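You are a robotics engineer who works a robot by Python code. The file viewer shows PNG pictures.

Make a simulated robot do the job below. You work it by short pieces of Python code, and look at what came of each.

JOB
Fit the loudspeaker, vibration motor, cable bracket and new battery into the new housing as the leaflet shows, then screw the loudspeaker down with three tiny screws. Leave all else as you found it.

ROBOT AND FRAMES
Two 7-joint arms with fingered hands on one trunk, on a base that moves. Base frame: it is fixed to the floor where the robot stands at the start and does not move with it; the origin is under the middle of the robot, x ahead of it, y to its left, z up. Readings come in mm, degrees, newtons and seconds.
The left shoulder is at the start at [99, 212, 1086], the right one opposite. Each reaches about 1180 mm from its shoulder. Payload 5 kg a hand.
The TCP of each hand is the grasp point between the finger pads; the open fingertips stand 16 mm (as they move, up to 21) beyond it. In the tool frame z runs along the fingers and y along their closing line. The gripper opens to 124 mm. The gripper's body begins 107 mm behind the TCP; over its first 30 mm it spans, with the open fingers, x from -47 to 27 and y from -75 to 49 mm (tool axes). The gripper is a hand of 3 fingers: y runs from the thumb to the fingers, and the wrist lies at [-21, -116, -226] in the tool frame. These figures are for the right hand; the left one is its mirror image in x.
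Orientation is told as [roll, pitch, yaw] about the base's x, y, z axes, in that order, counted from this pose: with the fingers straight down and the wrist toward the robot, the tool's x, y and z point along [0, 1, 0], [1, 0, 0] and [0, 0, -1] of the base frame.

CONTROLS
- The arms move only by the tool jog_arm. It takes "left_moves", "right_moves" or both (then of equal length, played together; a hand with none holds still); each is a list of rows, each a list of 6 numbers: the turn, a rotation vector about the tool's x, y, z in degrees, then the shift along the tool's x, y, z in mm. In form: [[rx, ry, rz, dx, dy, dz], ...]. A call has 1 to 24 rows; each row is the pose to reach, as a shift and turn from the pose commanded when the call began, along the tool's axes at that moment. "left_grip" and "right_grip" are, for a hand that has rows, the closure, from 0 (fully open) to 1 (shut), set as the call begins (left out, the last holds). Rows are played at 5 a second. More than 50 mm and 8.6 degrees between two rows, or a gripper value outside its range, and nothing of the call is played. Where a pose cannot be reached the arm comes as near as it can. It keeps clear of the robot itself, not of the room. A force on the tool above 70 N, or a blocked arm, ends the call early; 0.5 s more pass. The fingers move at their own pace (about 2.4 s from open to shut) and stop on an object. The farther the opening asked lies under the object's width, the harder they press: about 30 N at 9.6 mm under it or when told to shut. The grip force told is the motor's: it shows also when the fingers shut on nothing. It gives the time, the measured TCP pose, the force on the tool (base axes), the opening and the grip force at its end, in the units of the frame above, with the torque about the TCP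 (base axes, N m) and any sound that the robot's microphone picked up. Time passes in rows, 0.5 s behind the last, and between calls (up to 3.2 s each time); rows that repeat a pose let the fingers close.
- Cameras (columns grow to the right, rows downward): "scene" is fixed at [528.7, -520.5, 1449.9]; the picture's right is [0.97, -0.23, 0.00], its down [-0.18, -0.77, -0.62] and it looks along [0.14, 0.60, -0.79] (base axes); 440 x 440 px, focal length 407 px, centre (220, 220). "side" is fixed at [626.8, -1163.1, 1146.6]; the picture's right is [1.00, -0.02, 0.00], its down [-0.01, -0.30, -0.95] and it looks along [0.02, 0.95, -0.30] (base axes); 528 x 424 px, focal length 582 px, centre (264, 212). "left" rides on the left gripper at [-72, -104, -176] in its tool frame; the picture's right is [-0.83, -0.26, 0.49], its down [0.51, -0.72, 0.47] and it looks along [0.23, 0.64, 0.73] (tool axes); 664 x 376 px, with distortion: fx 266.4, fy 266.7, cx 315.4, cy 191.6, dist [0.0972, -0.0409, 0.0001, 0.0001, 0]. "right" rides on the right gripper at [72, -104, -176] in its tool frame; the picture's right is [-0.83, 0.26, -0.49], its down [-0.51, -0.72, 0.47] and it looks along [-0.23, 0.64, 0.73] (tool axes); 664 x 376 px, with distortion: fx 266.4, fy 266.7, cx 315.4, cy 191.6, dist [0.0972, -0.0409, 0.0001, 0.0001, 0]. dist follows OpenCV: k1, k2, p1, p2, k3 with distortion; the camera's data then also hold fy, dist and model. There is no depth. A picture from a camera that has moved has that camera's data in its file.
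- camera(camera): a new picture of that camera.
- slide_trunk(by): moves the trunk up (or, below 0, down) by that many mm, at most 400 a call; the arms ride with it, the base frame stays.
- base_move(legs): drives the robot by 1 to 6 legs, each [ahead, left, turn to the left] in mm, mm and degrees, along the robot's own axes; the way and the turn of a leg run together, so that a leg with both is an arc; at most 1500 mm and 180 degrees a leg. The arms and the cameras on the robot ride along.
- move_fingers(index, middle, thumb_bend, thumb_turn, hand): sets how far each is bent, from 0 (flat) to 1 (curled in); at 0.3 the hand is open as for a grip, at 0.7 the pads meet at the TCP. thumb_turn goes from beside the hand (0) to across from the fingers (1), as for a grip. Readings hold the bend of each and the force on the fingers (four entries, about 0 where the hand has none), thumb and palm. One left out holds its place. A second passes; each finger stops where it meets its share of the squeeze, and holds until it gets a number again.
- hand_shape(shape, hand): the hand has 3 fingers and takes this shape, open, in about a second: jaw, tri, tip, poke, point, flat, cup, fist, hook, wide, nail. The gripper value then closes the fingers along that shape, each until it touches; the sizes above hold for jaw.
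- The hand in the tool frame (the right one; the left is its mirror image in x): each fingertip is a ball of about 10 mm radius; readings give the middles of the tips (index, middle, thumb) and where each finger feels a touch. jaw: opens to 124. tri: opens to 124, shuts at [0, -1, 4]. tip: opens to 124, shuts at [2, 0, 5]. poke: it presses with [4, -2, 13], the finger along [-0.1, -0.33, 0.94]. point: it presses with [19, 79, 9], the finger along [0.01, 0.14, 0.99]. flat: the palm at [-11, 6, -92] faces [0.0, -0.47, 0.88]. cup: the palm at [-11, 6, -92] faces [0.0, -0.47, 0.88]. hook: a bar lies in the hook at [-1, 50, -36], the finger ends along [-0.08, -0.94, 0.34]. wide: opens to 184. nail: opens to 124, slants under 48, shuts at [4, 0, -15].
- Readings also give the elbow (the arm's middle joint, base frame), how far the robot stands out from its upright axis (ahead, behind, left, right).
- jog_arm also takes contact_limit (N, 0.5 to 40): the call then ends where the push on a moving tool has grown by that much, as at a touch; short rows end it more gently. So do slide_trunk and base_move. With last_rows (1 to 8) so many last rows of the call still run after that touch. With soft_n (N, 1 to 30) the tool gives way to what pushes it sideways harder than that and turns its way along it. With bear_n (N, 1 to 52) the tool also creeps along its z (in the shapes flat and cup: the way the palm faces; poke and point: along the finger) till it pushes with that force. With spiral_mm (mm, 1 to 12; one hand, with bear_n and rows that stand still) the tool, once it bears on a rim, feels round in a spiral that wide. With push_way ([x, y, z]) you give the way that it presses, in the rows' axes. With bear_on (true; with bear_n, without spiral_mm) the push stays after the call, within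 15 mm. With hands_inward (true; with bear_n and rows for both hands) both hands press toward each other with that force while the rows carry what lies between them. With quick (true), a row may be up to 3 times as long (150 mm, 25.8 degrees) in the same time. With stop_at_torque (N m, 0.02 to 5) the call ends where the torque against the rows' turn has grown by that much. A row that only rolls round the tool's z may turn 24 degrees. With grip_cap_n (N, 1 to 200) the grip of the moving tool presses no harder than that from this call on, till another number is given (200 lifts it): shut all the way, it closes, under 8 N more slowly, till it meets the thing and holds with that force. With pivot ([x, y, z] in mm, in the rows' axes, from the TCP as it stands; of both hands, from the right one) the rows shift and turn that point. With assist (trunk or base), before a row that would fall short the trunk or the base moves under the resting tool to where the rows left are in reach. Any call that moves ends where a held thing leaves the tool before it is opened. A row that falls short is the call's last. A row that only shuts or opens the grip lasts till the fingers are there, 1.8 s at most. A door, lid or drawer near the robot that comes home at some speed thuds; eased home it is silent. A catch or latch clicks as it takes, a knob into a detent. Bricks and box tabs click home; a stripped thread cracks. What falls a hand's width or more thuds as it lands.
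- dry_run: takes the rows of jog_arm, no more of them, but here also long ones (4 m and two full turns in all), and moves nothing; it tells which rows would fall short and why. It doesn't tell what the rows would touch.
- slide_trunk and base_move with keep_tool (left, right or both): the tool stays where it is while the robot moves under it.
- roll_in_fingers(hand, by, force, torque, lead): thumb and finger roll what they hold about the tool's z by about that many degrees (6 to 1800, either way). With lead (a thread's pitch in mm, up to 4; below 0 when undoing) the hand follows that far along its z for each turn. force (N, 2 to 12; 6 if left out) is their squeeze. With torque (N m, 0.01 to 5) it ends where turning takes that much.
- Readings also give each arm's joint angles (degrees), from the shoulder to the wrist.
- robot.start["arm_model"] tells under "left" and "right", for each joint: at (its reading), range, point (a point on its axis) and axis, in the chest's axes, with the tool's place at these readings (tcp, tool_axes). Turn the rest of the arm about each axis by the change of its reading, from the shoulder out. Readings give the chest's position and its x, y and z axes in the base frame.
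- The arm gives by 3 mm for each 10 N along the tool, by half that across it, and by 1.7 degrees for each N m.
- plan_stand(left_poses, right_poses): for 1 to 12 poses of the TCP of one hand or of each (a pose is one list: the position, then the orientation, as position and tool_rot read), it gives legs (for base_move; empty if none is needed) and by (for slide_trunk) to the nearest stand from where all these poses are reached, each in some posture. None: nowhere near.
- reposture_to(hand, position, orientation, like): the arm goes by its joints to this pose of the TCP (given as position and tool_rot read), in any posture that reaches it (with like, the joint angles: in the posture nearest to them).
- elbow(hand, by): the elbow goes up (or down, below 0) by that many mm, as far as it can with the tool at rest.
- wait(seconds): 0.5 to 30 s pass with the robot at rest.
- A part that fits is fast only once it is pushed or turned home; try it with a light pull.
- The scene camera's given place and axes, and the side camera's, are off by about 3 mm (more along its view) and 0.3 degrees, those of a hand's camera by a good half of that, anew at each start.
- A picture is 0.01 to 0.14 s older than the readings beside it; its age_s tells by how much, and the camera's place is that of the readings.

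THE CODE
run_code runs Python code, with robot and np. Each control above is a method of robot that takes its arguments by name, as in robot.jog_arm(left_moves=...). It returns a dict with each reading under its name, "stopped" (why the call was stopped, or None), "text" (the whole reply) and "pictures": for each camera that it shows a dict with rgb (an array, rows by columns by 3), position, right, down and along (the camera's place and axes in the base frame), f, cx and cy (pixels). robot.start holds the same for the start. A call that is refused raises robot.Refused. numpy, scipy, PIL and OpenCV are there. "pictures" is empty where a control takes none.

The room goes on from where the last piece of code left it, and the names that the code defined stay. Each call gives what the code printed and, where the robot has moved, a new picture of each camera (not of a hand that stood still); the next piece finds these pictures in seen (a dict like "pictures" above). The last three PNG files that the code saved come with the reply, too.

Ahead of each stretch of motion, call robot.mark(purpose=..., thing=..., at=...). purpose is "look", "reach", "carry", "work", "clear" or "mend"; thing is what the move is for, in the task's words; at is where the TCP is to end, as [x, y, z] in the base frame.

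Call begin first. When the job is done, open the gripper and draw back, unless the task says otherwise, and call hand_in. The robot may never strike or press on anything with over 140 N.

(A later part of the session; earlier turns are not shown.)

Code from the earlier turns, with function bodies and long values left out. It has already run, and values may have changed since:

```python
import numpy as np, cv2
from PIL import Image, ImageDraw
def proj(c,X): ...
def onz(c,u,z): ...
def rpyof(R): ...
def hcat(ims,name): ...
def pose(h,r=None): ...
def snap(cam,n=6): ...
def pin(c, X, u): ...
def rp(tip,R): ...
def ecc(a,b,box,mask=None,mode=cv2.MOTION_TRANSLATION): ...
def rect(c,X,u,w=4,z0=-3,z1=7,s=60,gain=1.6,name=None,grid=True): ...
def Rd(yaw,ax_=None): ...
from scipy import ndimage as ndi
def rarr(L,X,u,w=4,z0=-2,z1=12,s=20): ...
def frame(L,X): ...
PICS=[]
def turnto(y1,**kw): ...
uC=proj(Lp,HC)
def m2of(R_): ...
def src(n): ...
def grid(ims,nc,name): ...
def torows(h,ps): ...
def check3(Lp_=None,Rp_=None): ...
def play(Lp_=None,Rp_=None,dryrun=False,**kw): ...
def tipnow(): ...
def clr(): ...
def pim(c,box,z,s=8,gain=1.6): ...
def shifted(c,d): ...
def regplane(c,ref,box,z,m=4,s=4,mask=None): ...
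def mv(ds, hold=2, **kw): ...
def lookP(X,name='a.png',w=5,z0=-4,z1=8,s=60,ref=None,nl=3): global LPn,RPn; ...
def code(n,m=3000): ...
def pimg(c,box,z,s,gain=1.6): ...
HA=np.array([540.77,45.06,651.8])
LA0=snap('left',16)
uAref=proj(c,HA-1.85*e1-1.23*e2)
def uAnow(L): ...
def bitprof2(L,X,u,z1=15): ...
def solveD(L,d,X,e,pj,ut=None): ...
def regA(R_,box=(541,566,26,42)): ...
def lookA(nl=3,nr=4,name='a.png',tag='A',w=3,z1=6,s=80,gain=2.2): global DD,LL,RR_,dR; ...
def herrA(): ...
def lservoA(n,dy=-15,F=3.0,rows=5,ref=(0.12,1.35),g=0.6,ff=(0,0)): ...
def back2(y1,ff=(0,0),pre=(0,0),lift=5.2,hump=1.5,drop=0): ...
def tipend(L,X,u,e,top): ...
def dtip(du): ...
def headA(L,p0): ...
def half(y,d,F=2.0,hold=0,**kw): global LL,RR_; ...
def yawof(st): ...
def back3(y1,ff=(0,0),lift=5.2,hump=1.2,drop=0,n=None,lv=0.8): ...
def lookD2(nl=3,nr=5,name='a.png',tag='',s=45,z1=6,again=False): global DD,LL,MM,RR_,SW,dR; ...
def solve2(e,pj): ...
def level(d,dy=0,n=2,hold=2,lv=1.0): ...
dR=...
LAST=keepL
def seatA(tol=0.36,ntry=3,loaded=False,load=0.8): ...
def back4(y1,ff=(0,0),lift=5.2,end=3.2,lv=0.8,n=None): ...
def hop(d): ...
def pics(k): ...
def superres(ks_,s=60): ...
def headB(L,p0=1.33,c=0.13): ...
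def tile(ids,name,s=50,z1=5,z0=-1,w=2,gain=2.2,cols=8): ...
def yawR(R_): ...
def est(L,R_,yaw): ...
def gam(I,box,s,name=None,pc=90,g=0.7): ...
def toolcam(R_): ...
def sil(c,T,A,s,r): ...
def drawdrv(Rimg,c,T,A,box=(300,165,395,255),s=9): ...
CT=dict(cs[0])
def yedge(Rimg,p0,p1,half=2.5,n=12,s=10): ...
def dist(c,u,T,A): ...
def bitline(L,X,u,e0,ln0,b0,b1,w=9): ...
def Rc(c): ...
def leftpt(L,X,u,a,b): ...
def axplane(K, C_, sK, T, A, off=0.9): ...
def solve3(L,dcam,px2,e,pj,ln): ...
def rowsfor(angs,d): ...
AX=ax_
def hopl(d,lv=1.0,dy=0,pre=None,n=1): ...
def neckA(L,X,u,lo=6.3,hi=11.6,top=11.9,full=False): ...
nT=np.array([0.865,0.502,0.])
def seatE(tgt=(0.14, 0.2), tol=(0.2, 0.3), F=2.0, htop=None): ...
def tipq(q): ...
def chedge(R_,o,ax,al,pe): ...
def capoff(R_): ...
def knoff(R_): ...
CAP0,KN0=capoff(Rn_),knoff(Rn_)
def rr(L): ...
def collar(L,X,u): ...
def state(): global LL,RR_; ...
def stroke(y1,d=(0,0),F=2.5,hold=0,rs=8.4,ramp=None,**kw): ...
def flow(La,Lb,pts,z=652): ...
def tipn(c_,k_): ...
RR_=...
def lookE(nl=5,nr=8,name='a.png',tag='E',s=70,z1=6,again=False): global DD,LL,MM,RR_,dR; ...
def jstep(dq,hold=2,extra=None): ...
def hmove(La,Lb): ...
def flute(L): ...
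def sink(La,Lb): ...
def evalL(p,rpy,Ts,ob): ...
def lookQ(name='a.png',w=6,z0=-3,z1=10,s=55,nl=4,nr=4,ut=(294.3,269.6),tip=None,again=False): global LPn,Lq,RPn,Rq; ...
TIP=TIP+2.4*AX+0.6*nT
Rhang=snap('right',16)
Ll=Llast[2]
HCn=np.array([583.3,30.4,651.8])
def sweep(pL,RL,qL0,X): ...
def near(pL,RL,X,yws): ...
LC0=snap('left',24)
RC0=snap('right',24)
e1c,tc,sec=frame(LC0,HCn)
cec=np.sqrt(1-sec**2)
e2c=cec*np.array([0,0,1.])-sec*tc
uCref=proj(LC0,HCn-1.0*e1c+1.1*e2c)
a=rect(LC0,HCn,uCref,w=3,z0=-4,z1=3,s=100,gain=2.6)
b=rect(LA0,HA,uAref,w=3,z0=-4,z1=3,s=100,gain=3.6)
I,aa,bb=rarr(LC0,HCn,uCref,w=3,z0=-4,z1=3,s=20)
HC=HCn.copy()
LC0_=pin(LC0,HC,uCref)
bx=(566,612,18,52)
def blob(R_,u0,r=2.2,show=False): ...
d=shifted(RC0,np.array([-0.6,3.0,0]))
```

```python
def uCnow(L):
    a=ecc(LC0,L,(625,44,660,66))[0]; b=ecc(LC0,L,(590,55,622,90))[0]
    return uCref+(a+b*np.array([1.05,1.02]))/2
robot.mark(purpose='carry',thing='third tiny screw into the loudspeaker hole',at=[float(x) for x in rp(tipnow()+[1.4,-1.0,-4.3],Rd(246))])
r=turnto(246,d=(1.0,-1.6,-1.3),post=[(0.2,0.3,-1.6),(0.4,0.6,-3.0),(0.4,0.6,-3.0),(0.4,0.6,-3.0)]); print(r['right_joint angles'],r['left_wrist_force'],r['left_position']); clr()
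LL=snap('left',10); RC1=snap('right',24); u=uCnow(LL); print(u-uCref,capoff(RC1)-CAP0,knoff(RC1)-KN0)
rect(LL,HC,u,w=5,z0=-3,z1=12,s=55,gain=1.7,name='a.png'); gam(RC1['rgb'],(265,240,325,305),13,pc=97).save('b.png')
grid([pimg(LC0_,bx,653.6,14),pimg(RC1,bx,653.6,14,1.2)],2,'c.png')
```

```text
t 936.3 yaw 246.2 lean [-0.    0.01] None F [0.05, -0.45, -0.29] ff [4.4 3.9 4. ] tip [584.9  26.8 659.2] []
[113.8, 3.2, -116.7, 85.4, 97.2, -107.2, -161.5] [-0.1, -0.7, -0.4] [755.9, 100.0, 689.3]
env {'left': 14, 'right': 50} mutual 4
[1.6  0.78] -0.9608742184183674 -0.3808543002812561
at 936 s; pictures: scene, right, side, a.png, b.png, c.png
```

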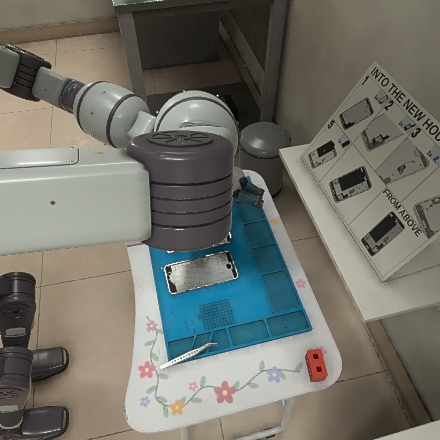

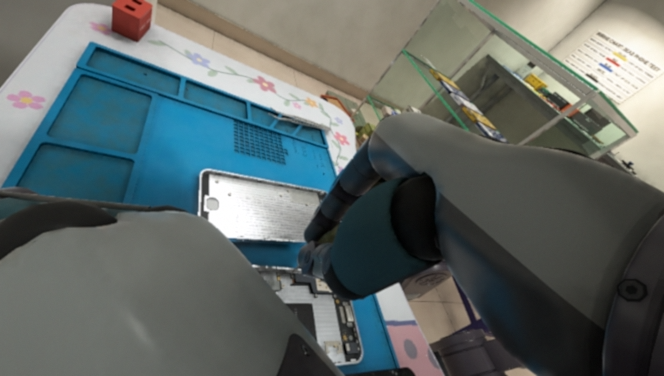

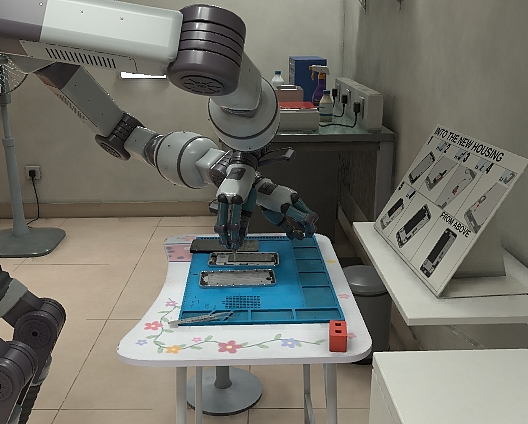

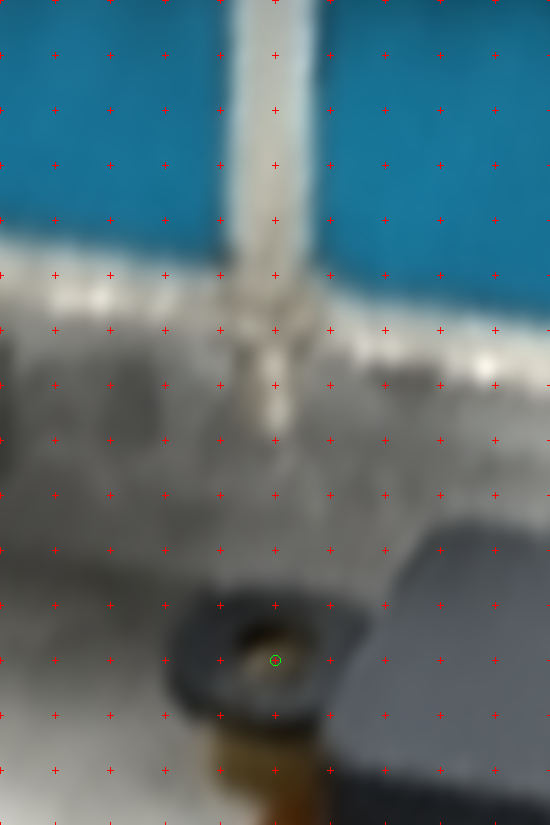

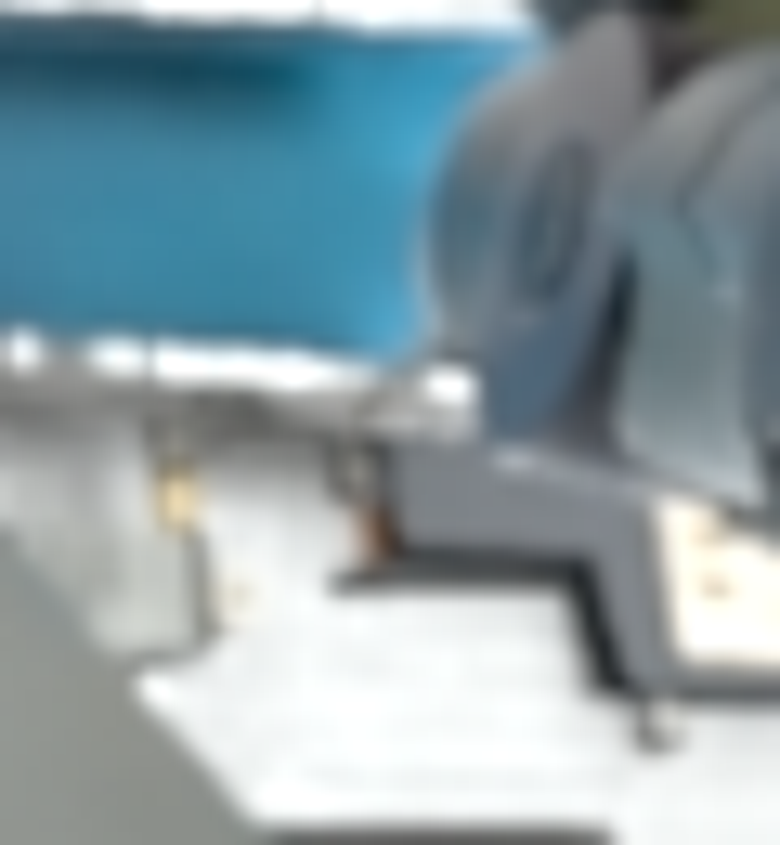

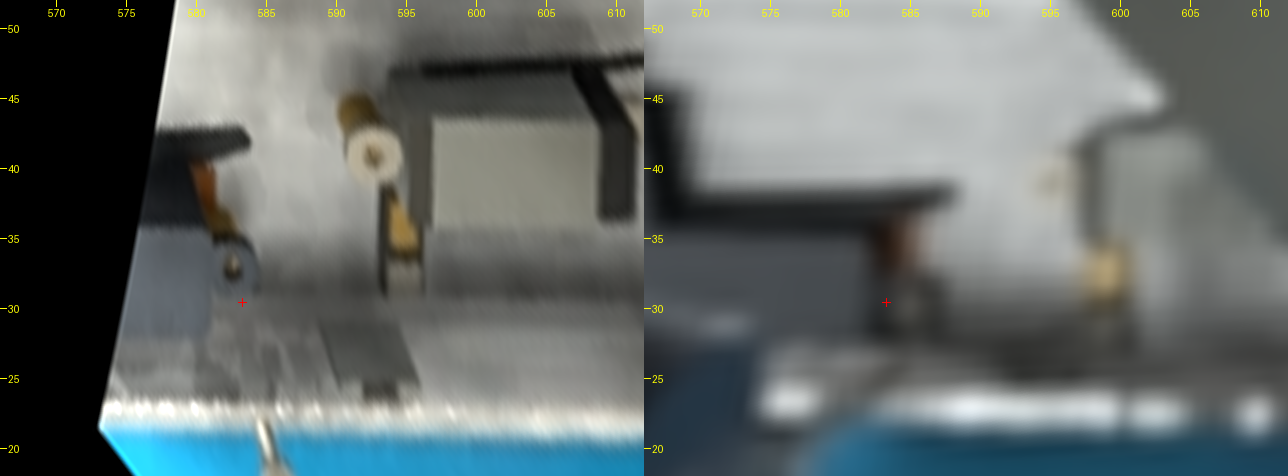

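```python
print('nT',nT,'dpix per mm n',proj(CT,TIP+nT)-proj(CT,TIP),'per mm axis',proj(CT,TIP+AX)-proj(CT,TIP),proj(CT,TIP))
blob(RC1,(292,276)); blob(RC1,(293,270))
RC1p=pin(RC1,HC+[0,0,-0.3],np.array([291.95,275.75])); print(RC1p['position']-RC1['position'],RC1p['position']-HC)
for ut in ((292.9,269.7),(292.9,271.4),(292.5,270.2)):
    D=solveD(LL,RC1p,HC,-0.07,6.4,np.array(ut))
# compare with the older overhead picture of the loudspeaker
bx3=(556,592,20,50)
Lz=pin(Ll,HA,uAnow(Ll))
grid([pimg(LC0_,bx3,653.6,16),pimg(RC1p,bx3,653.6,16,1.8),pimg(LC0_,bx3,651.8,16),pimg(RC1p,bx3,651.8,16,1.8)],2,'c.png')
print(LAST['right_position'],rpyof(pose('right')[1]))
```

```text
nT [0.86 0.5  0.  ] dpix per mm n [-0.63 -0.92] per mm axis [-0.49  0.47] [294.   269.28]
[[ 60  64  69  72  68  75  88  95  98]
 [ 49  47  48  55  52  52  60  69  74]
 [ 55  49  40  45  44  34  33  47  55]
 [ 62  56  44  49  56  44  33  44  55]
 [ 75  69  51  53  65  51  38  45  56]
 [ 92  83  58  49  57  50  40  46  56]
 [106  99  79  63  56  51  38  43  55]
 [119 116 108  97  74  54  34  41  56]
 [129 126 124 117  90  60  35  37  55]]
[[ 32  30  30  32  35  39  47  56  62]
 [ 93  80  69  64  59  54  56  60  63]
 [158 141 122 110  93  73  65  68  81]
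 [143 136 124 116  98  80  79  82 108]
 [ 96  97  94  86  75  74  83  89 105]
 [ 79  82  81  70  69  80  89  92  93]
 [ 64  69  72  68  75  88  95  98  93]
 [ 47  48  55  52  52  60  69  74  72]
 [ 49  40  45  44  34  33  47  55  57]]
[-0.65  1.22 -0.18] [119.75  94.42 214.72]
   e1 -0.07 proj 6.40 | t -3.68 h 5.24 xy [ 1.05 -3.53] res [-0.2   0.21] px/mm [0.61 0.57]
   e1 -0.07 proj 6.40 | t -2.56 h 6.05 xy [ 0.75 -2.45] res [-1.05  1.12] px/mm [0.61 0.57]
   e1 -0.07 proj 6.40 | t -3.63 h 5.27 xy [ 1.04 -3.48] res [-0.63  0.68] px/mm [0.61 0.57]
[589.5, 30.8, 705.9] [   2.1   -9.2 -114. ]
at 936 s; pictures: c.png
```

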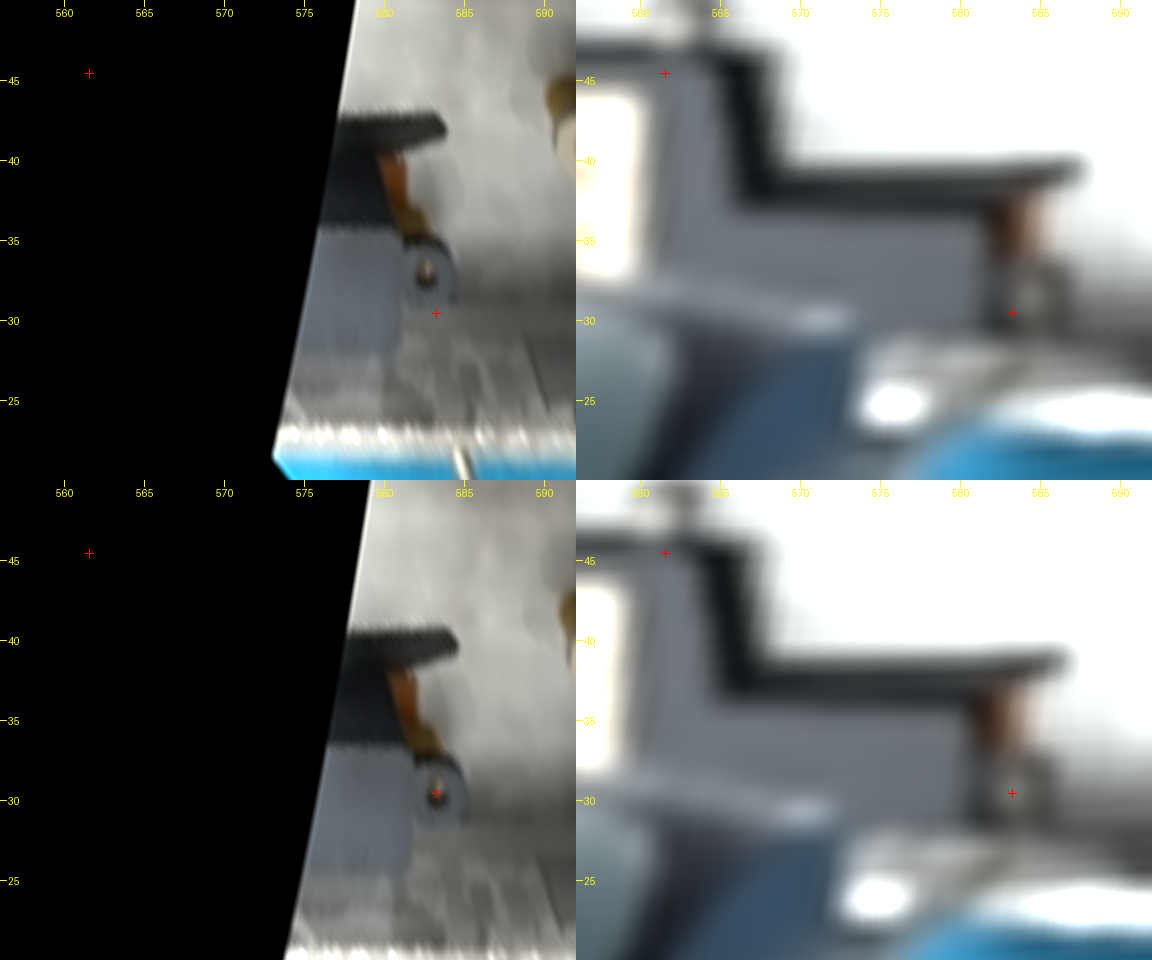

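```python
RRC=RC1p; OFFC=RC1p['position']-RC1['position']
def regC(R_): return regplane(shifted(R_,OFFC),RRC,(564,596,33,48),652.0,m=5)
def lookC(nl=6,nr=12,name='a.png',tag='C',w=3,z0=-3,z1=7,s=80,gain=2.2,again=False):
    global LL,RR_,dR,uC
    if not again: LL=snap('left',nl); RR_=snap('right',nr)
    uC=uCnow(LL); dR,q=regC(RR_); c_,k_=capoff(RR_)-CAP0,knoff(RR_)-KN0
    N=onz(dR,np.array([292.9,270.3]),HC[2]+2.0)-HC
    print('   u',(uC-uCref).round(2),'reg',q,'hand(h=2) e1 %.2f t %.2f cap %.2f kn %.2f'%(N@e1c,N@tc,c_,k_),'hole px',proj(dR,HC).round(2))
    if not again: PICS.append((LAST['t'],tag,LL,RR_,None,LAST.get('right_mean force')))
    a=rect(LL,HC,uC,w=w,z0=z0,z1=z1,s=s,gain=gain); 
    if name: hcat([a,gam(RR_['rgb'],(283,262,303,284),int(a.size[1]/22),pc=80)],name)
    return a
RR_=RC1; im=lookC(again=True,name=None)
r=mv([0.9*tc+[0,0,-0.2],1.9*tc+[0,0,-0.6],2.6*tc+[0,0,-1.0]],hold=3); im=lookC()
```

```text
u [1.6  0.78] reg 0.98 hand(h=2) e1 1.48 t -4.00 cap -0.96 kn -0.38 hole px [292.16 275.65]
t 937.6 None F [-0.12, 0.13, -0.3] ff [4.4 3.9 4. ] tip [583.7  29.2 657.6] []
   u [1.5 0.9] reg 0.95 hand(h=2) e1 0.68 t -0.78 cap -0.73 kn -0.33 hole px [291.66 272.16]
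at 938 s; pictures: scene, side, a.png
```

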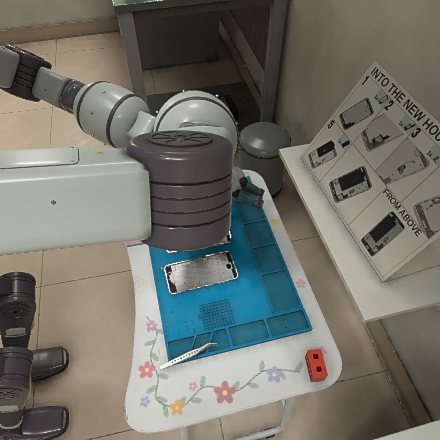

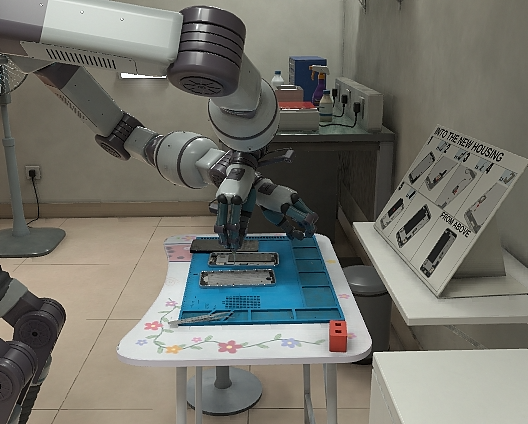

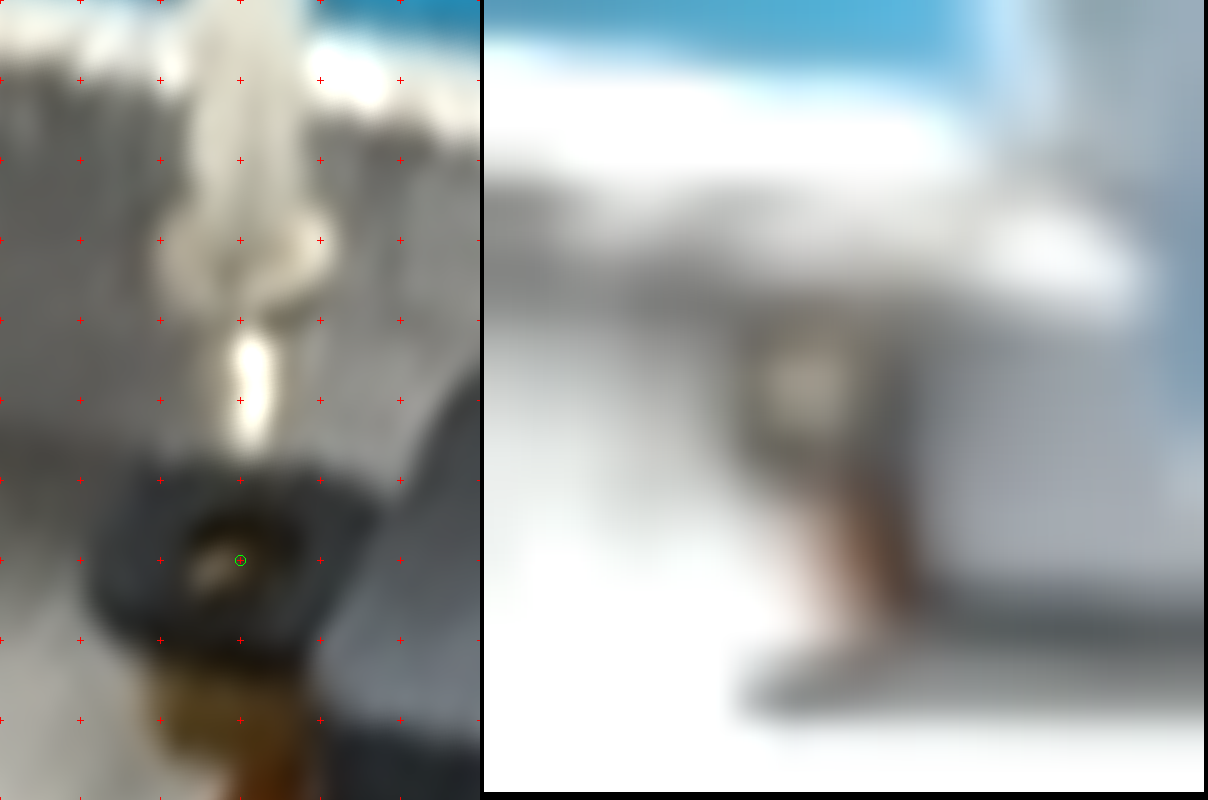

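```python
RR_=snap('right',30); LL=snap('left',14); dR,q=regC(RR_); uC=uCnow(LL)
for ut in ((292.9,269.7),(293.4,270.6),(292.9,271.4)): D=solveD(LL,dR,HC,0.1,3.75,np.array(ut))
# warp reference right picture to the present view through the plane z=651.8
yy,xx=np.mgrid[260:284,280:306]; U=np.stack([xx,yy],-1).reshape(-1,2).astype(float)
Pw=np.array([onz(dR,u_,651.8) for u_ in U]); V=proj(RRC,Pw).astype(np.float32).reshape(xx.shape+(2,))
W=cv2.remap(np.asarray(RRC['rgb'],np.float32),V[...,0],V[...,1],cv2.INTER_CUBIC); Cn=np.asarray(RR_['rgb'],float)[260:284,280:306]
k=np.median(Cn[14:]/W[14:]); Df=(Cn-k*W)[...,0]; print(k); print(Df[7:16,8:19].round().astype(int))
up=lambda A:Image.fromarray(np.clip(A,0,255).astype(np.uint8)).resize((26*18,24*18),Image.BICUBIC).convert('RGB')
hcat([up(W*2.2),up(Cn*2.2),up(128+Df*5)],'a.png')
Lprev=PICS[-2][2] if PICS[-2][1]=='C' else None
I1,aa,bb=rarr(LL,HC,uC,w=4,z0=-4,z1=4,s=20); I0,_,_=rarr(LC0,HC,uCref,w=4,z0=-4,z1=4,s=20)
Rt=ndi.gaussian_filter(I1.mean(2),2)/ndi.gaussian_filter(I0.mean(2),2); im=Image.fromarray(np.clip((Rt-0.3)*350,0,255).astype(np.uint8)).resize((640,640),Image.BICUBIC).convert('RGB'); d=ImageDraw.Draw(im); d.ellipse([315,315,325,325],outline='lime'); im.save('b.png')
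```

```text
e1 0.10 proj 3.75 | t -0.99 h 3.91 xy [ 0.17 -0.98] res [-0.35  0.37] px/mm [0.6  0.56]
   e1 0.10 proj 3.75 | t -0.03 h 4.61 xy [-0.09 -0.06] res [-0.56  0.6 ] px/mm [0.6  0.56]
   e1 0.10 proj 3.75 | t 0.15 h 4.74 xy [-0.14  0.11] res [-1.19  1.28] px/mm [0.6  0.56]
0.8924937304801921
[[  9  -1  -1  12  29  34  25  13   2 -16 -34]
 [  1  -2   5  18  24  14   6   2   0  13  15]
 [ -3  -1   3   8  11   2  -8 -11  -2  15  18]
 [ -5  -1  -3  -4   4   8  -1 -10  -4   3   4]
 [ -3   0  -5  -5   4  10   4  -7  -9  -5  -2]
 [ -3  -1  -3  -1   0  -1  -5 -10 -10  -5  -1]
 [ -9  -8  -7  -6  -7  -9 -12 -11  -9  -5  -1]
 [-15 -14 -16 -17 -15 -15 -11  -7  -6  -3   0]
 [-20 -20 -25 -23 -17 -14  -9  -5  -4  -1   1]]
at 938 s; pictures: a.png, b.png
```

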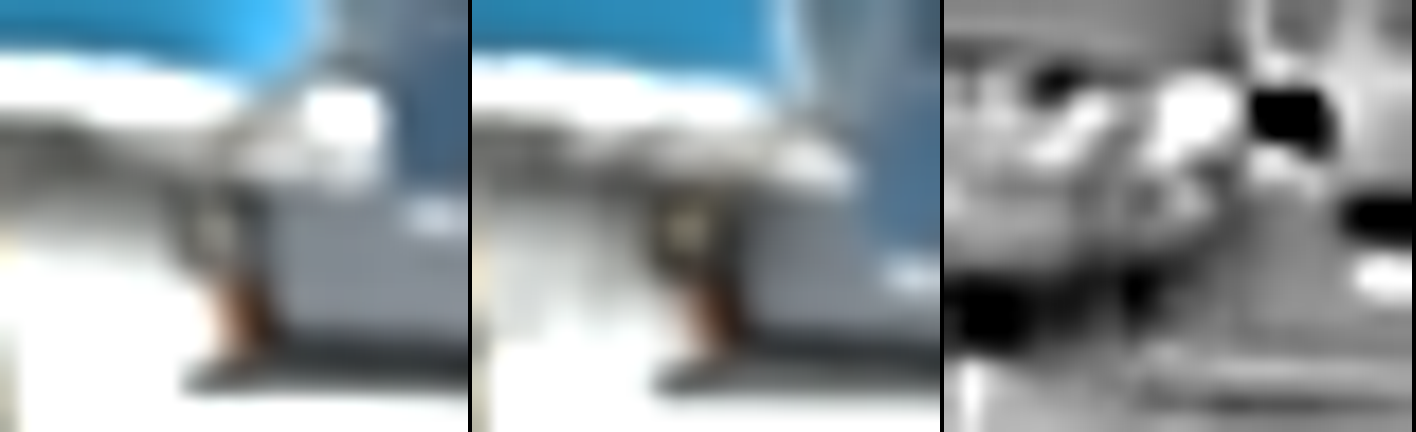

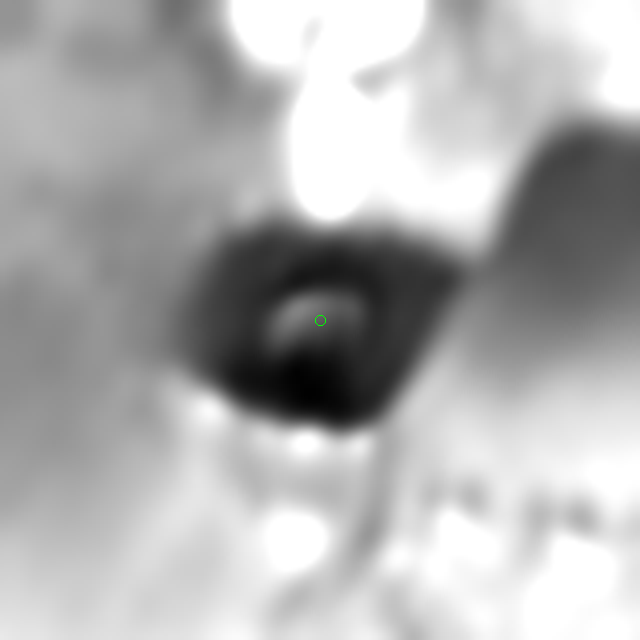

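```python
r=mv([0.2*tc+[0,0,-0.6],0.3*tc-0.05*e1c+[0,0,-1.15]],hold=3); im=lookC(z1=5,z0=-2,s=110)
```

```text
t 938.7 None F [-0.3, 0.25, -0.66] ff [4.4 3.8 4. ] tip [583.8  28.8 655.7] []
   u [1.43 0.89] reg 0.95 hand(h=2) e1 -0.14 t -0.49 cap -1.18 kn -0.43 hole px [292.23 271.66]
at 939 s; pictures: scene, side, a.png
```

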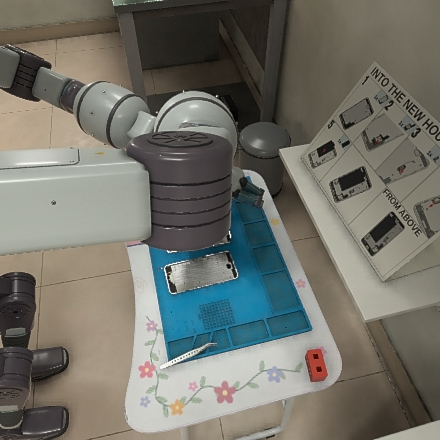

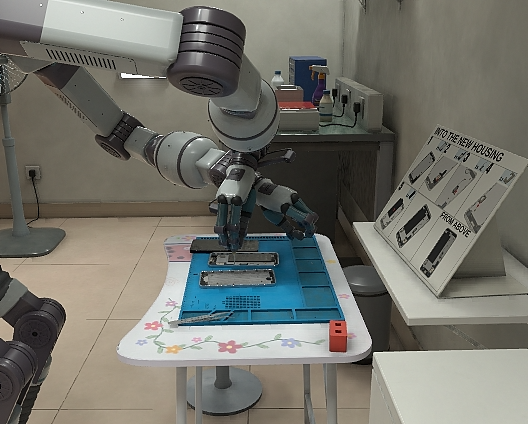

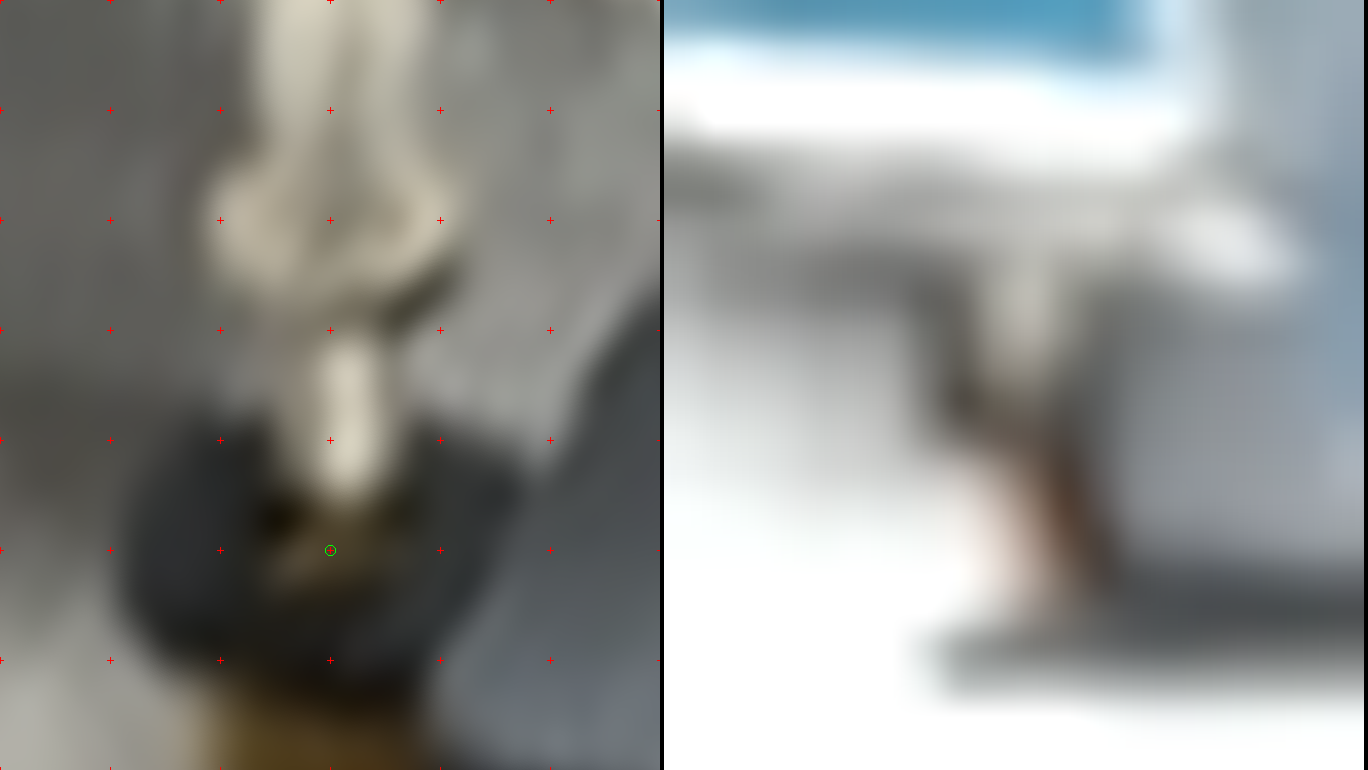

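```python
ims=[]
for i in range(96,102):
    L=PICS[i][2]; im=rect(L,HA,uAnow(L),w=3,z0=-2,z1=5,s=60,gain=2.4); ImageDraw.Draw(im).text((3,3),str(PICS[i][0])+' '+str(np.round(PICS[i][4],2)),fill='yellow'); ims.append(im)
LL=snap('left',16); RR_=snap('right',30); uC=uCnow(LL); dR,q=regC(RR_)
ims.append(rect(LL,HC,uC,w=3,z0=-2,z1=5,s=60,gain=3.0))
grid(ims,4,'a.png')
Pw=np.array([onz(dR,u_,651.8) for u_ in U]); V=proj(RRC,Pw).astype(np.float32).reshape(xx.shape+(2,))
W=cv2.remap(np.asarray(RRC['rgb'],np.float32),V[...,0],V[...,1],cv2.INTER_CUBIC); Cn=np.asarray(RR_['rgb'],float)[260:284,280:306]
k=np.median(Cn[10:14,8:16]/W[10:14,8:16]); Df=(Cn-0.85*W)[...,0]; print(k); print(np.arange(288,299)); print(Df[7:16,8:19].round().astype(int)); print(Cn[7:16,8:19,0].round().astype(int)); print(proj(dR,HC),[proj(dR,HC+[0,0,z]).round(2) for z in (2,3.3)],capoff(RR_)-CAP0)
hcat([up(W*2.2),up(Cn*2.2),up(128+Df*5)],'b.png')
```

```text
0.8043142824117215
[288 289 290 291 292 293 294 295 296 297 298]
[[  7  -1  -6  -2  14  24  19  12   6   1  -5]
 [  6   3   3   6  15  17  10   5  -6   7  20]
 [ -1  -1   0   1  17  30  15   4  -5  10  22]
 [ -5  -3  -4  -2  25  47  28   3  -6   0   7]
 [  5   5  -2  -7  10  30  22   0  -8  -7  -3]
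 [  4   4  -4 -15  -8   5   4  -6  -8  -6  -2]
 [ -2  -2  -9 -18 -16  -9  -9  -9  -6  -3   0]
 [ -6 -10 -15 -16 -16 -16 -12  -7  -3  -1   1]
 [-11 -14 -13 -10  -8 -12 -10  -4  -2   0   2]]
[[70 66 65 69 75 81 84 86 84 81 80]
 [57 57 62 68 74 80 83 86 79 88 99]
 [41 40 41 48 63 75 66 64 60 73 89]
 [43 40 31 36 63 77 56 41 41 48 59]
 [58 54 36 33 58 69 50 35 37 42 46]
 [69 64 41 29 46 51 37 30 38 44 48]
 [77 70 44 23 31 35 26 28 40 46 50]
 [85 77 56 39 33 28 22 28 42 48 51]
 [91 86 80 75 59 37 20 28 44 51 53]]
[292.23 271.66] [array([293.19, 270.74]), array([293.82, 270.14])] -1.0014984468376493
at 939 s; pictures: a.png, b.png
```

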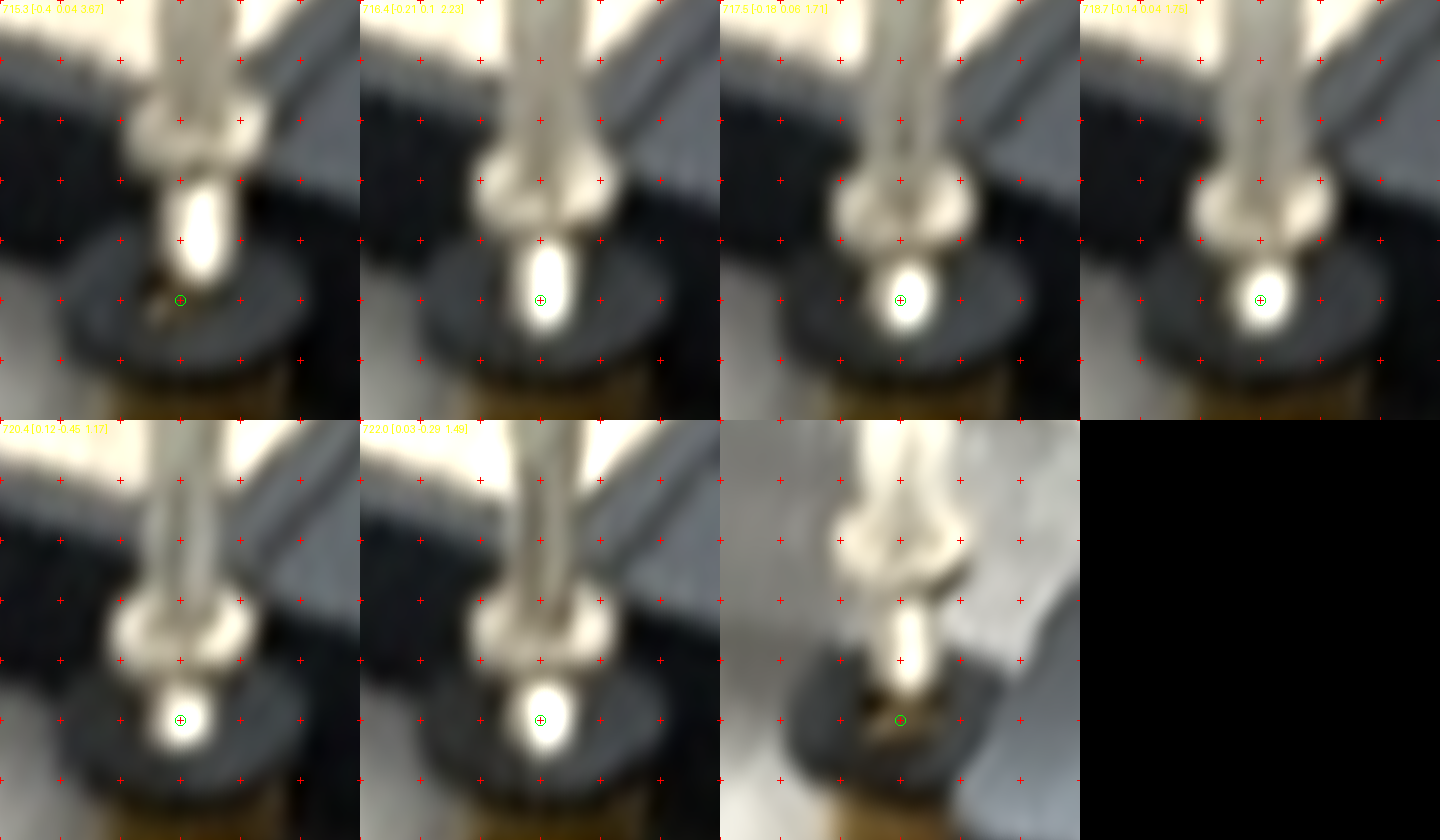

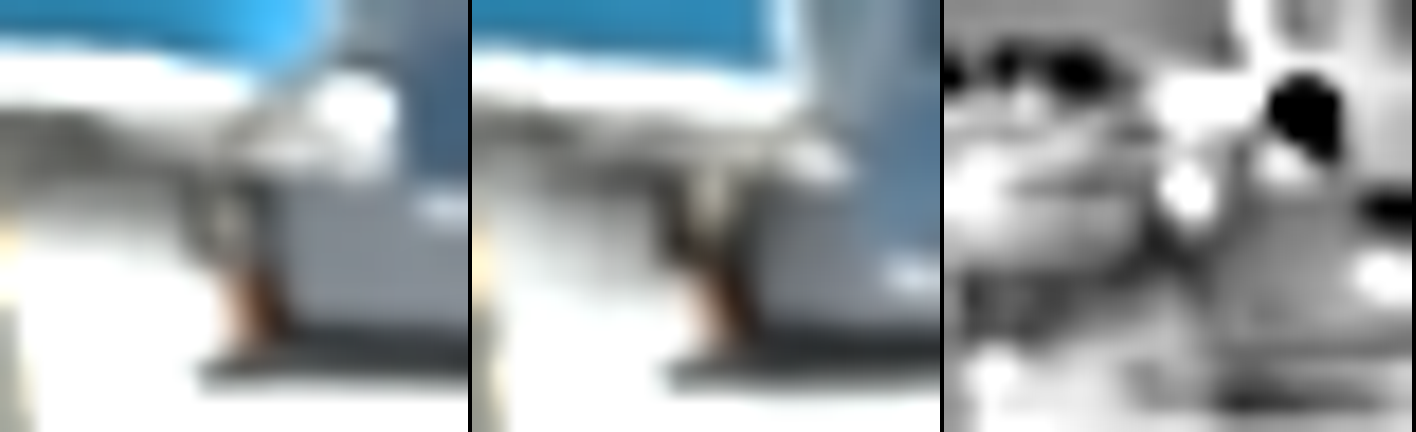

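```python
r=mv([0.4*tc+[0,0,-0.15],0.45*tc+[0,0,-0.65]],hold=3); im=lookC(z1=5,z0=-2,s=110,gain=2.6)
```

```text
t 939.8 None F [-0.2, -0.01, 0.0] ff [4.5 3.9 4.1] tip [583.4  30.  655.1] []
   u [1.45 1.14] reg 0.93 hand(h=2) e1 -0.73 t 0.33 cap -2.48 kn -0.78 hole px [292.44 270.75]
at 940 s; pictures: scene, side, a.png
```

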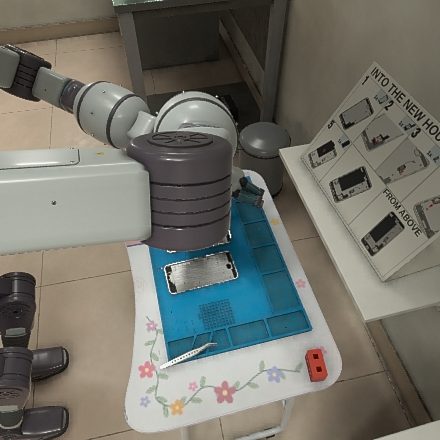

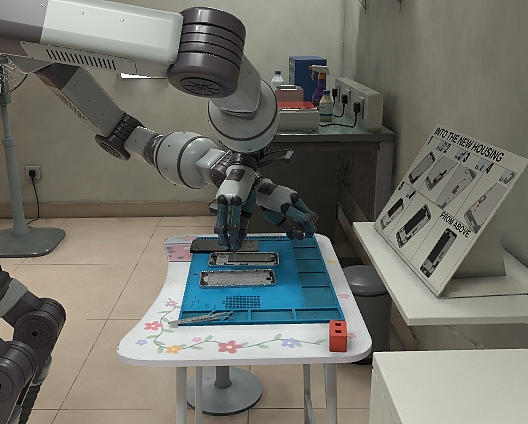

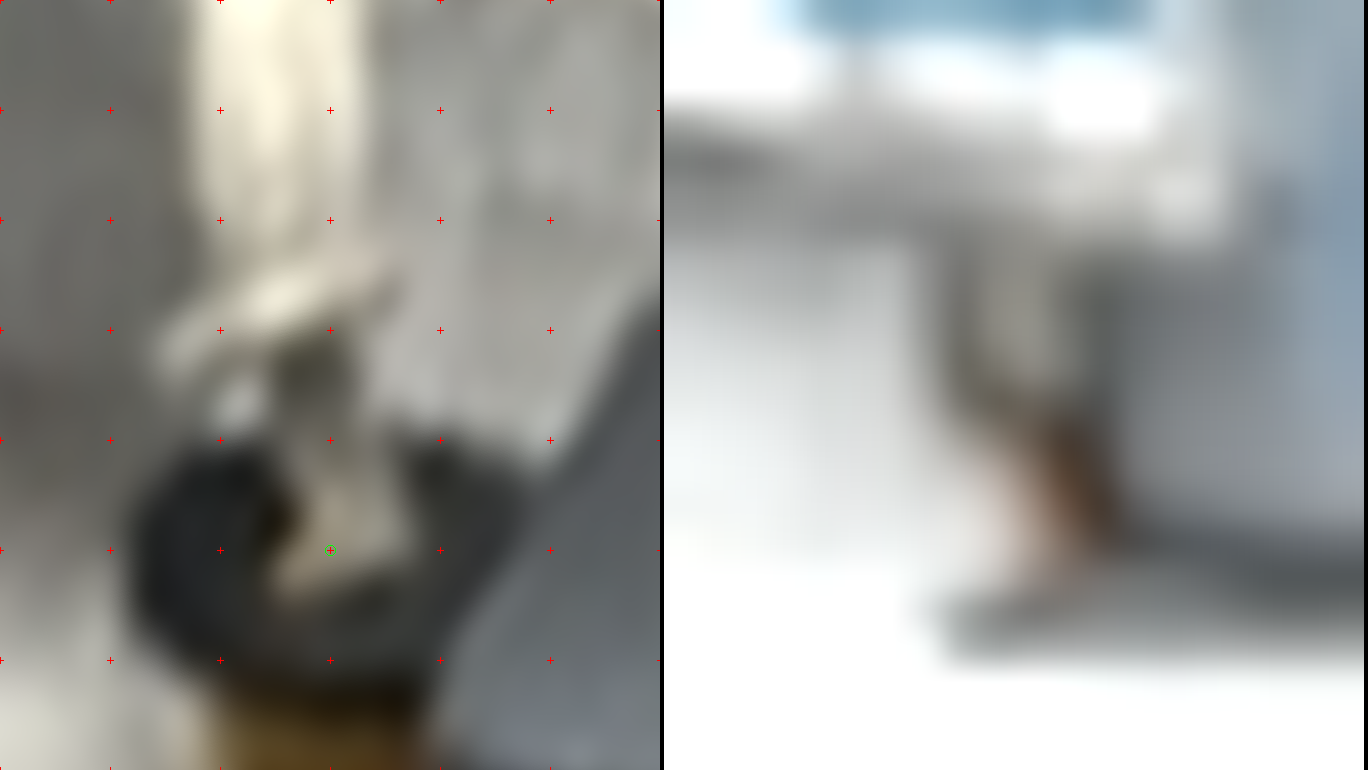

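```python
LL=snap('left',30); RR_=snap('right',30); uC=uCnow(LL); dR,q=regC(RR_)
a=rect(LL,HC,uC,w=3,z0=-2,z1=5,s=120,gain=2.8)
Pw=np.array([onz(dR,u_,651.8) for u_ in U]); V=proj(RRC,Pw).astype(np.float32).reshape(xx.shape+(2,))
W=cv2.remap(np.asarray(RRC['rgb'],np.float32),V[...,0],V[...,1],cv2.INTER_CUBIC); Cn=np.asarray(RR_['rgb'],float)[260:284,280:306]
Df=(Cn-0.85*W)[...,0]; print(np.arange(288,299)); print(Df[6:16,8:19].round().astype(int)); print(proj(dR,HC),capoff(RR_)-CAP0,knoff(RR_)-KN0)
a.save('a.png'); hcat([up(W*2.2),up(Cn*2.2),up(128+Df*5)],'b.png')
ims=[rect(p_[2],HC,uCnow(p_[2]),w=4,z0=-2,z1=22,s=36,gain=1.5) for p_ in PICS[-3:]]; hcat(ims,'c.png')
print(LAST['right_wrist_force'],LAST['right_finger forces'],LAST['right_joint angles']); print([p_[2]['st']['right_joint angles'] for p_ in PICS[-3:]])
```

```text
[288 289 290 291 292 293 294 295 296 297 298]
[[  4  -2  -5  -2  11  22  27  25  16   9   2]
 [  5   1   0   0   9  16  17   7   0  15  11]
 [ 10  11   7   1   5  13  16   5   0  13   7]
 [ 21  26  16   4  10  20  19   5  -5  -1  -3]
 [ 23  26  14   0   4  10   9  -3 -10 -10  -9]
 [ 20  20   9  -5  -3   4   5  -6 -11 -11  -8]
 [ 13  11   5  -6  -5   3   3  -7  -9  -8  -6]
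 [  5   3  -4 -15 -17 -11  -8  -8  -6  -5  -3]
 [ -3  -5 -14 -25 -23 -18 -13  -8  -5  -5  -2]
 [ -9 -10 -16 -20 -17 -14 -11  -7  -4  -5  -3]]
[292.44 270.75] -0.187331318394504 -0.824234567709861
[-0.1, -0.2, -0.2] [4.5, 3.9, 0.0, 0.0, 4.1, 0.0] [113.4, 2.8, -116.6, 84.9, 97.0, -107.2, -161.4]
[[113.6, 2.9, -116.6, 85.1, 97.1, -107.3, -161.4], [113.5, 2.9, -116.6, 85.0, 97.1, -107.2, -161.4], [113.4, 2.8, -116.6, 84.9, 97.0, -107.2, -161.4]]
at 940 s; pictures: a.png, b.png, c.png
```

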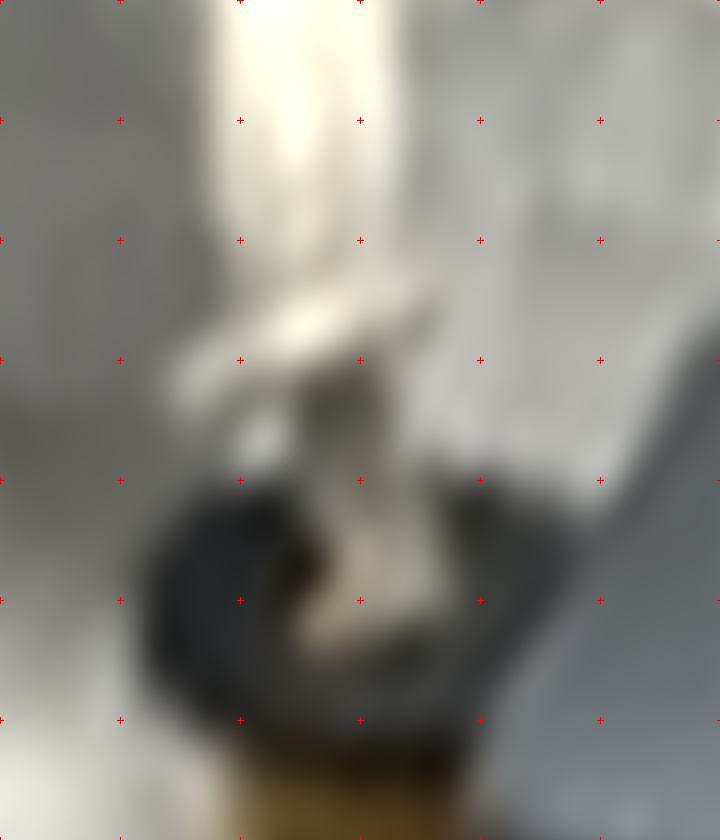

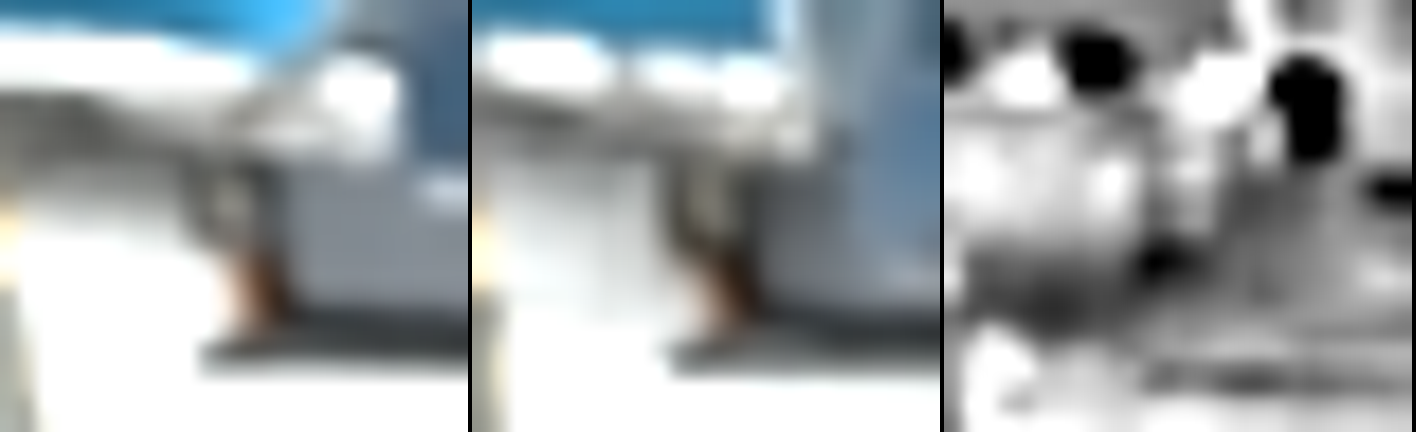

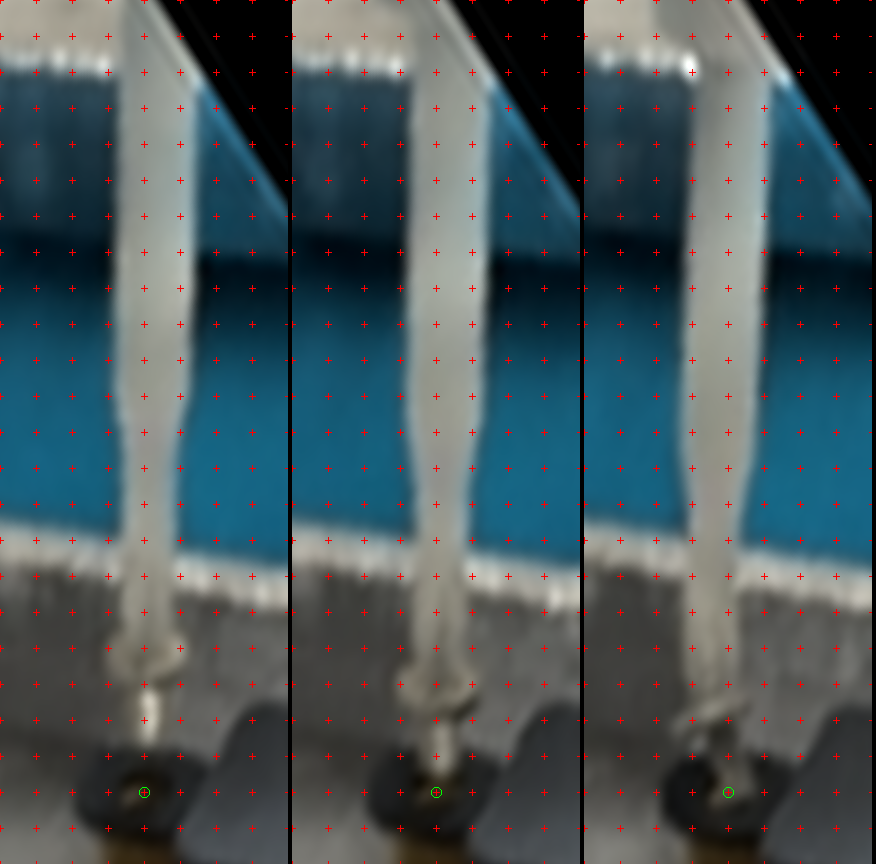

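```python
robot.mark(purpose='mend',thing='third tiny screw (tipped on the lug)',at=[float(x) for x in pose('right')[0]+0.4*tc+[0,0,0.8]])
r=mv([0.15*tc+[0,0,0.4],0.4*tc+[0,0,0.8]],hold=3); im=lookC(z1=5,z0=-2,s=110,gain=2.6)
```

```text
t 941.1 None F [-0.35, 0.07, -0.23] ff [4.4 3.7 4. ] tip [583.4  30.1 656.7] []
   u [1.31 1.2 ] reg 0.93 hand(h=2) e1 0.34 t 1.31 cap -1.24 kn -0.36 hole px [291.12 269.95]
at 941 s; pictures: scene, side, a.png
```

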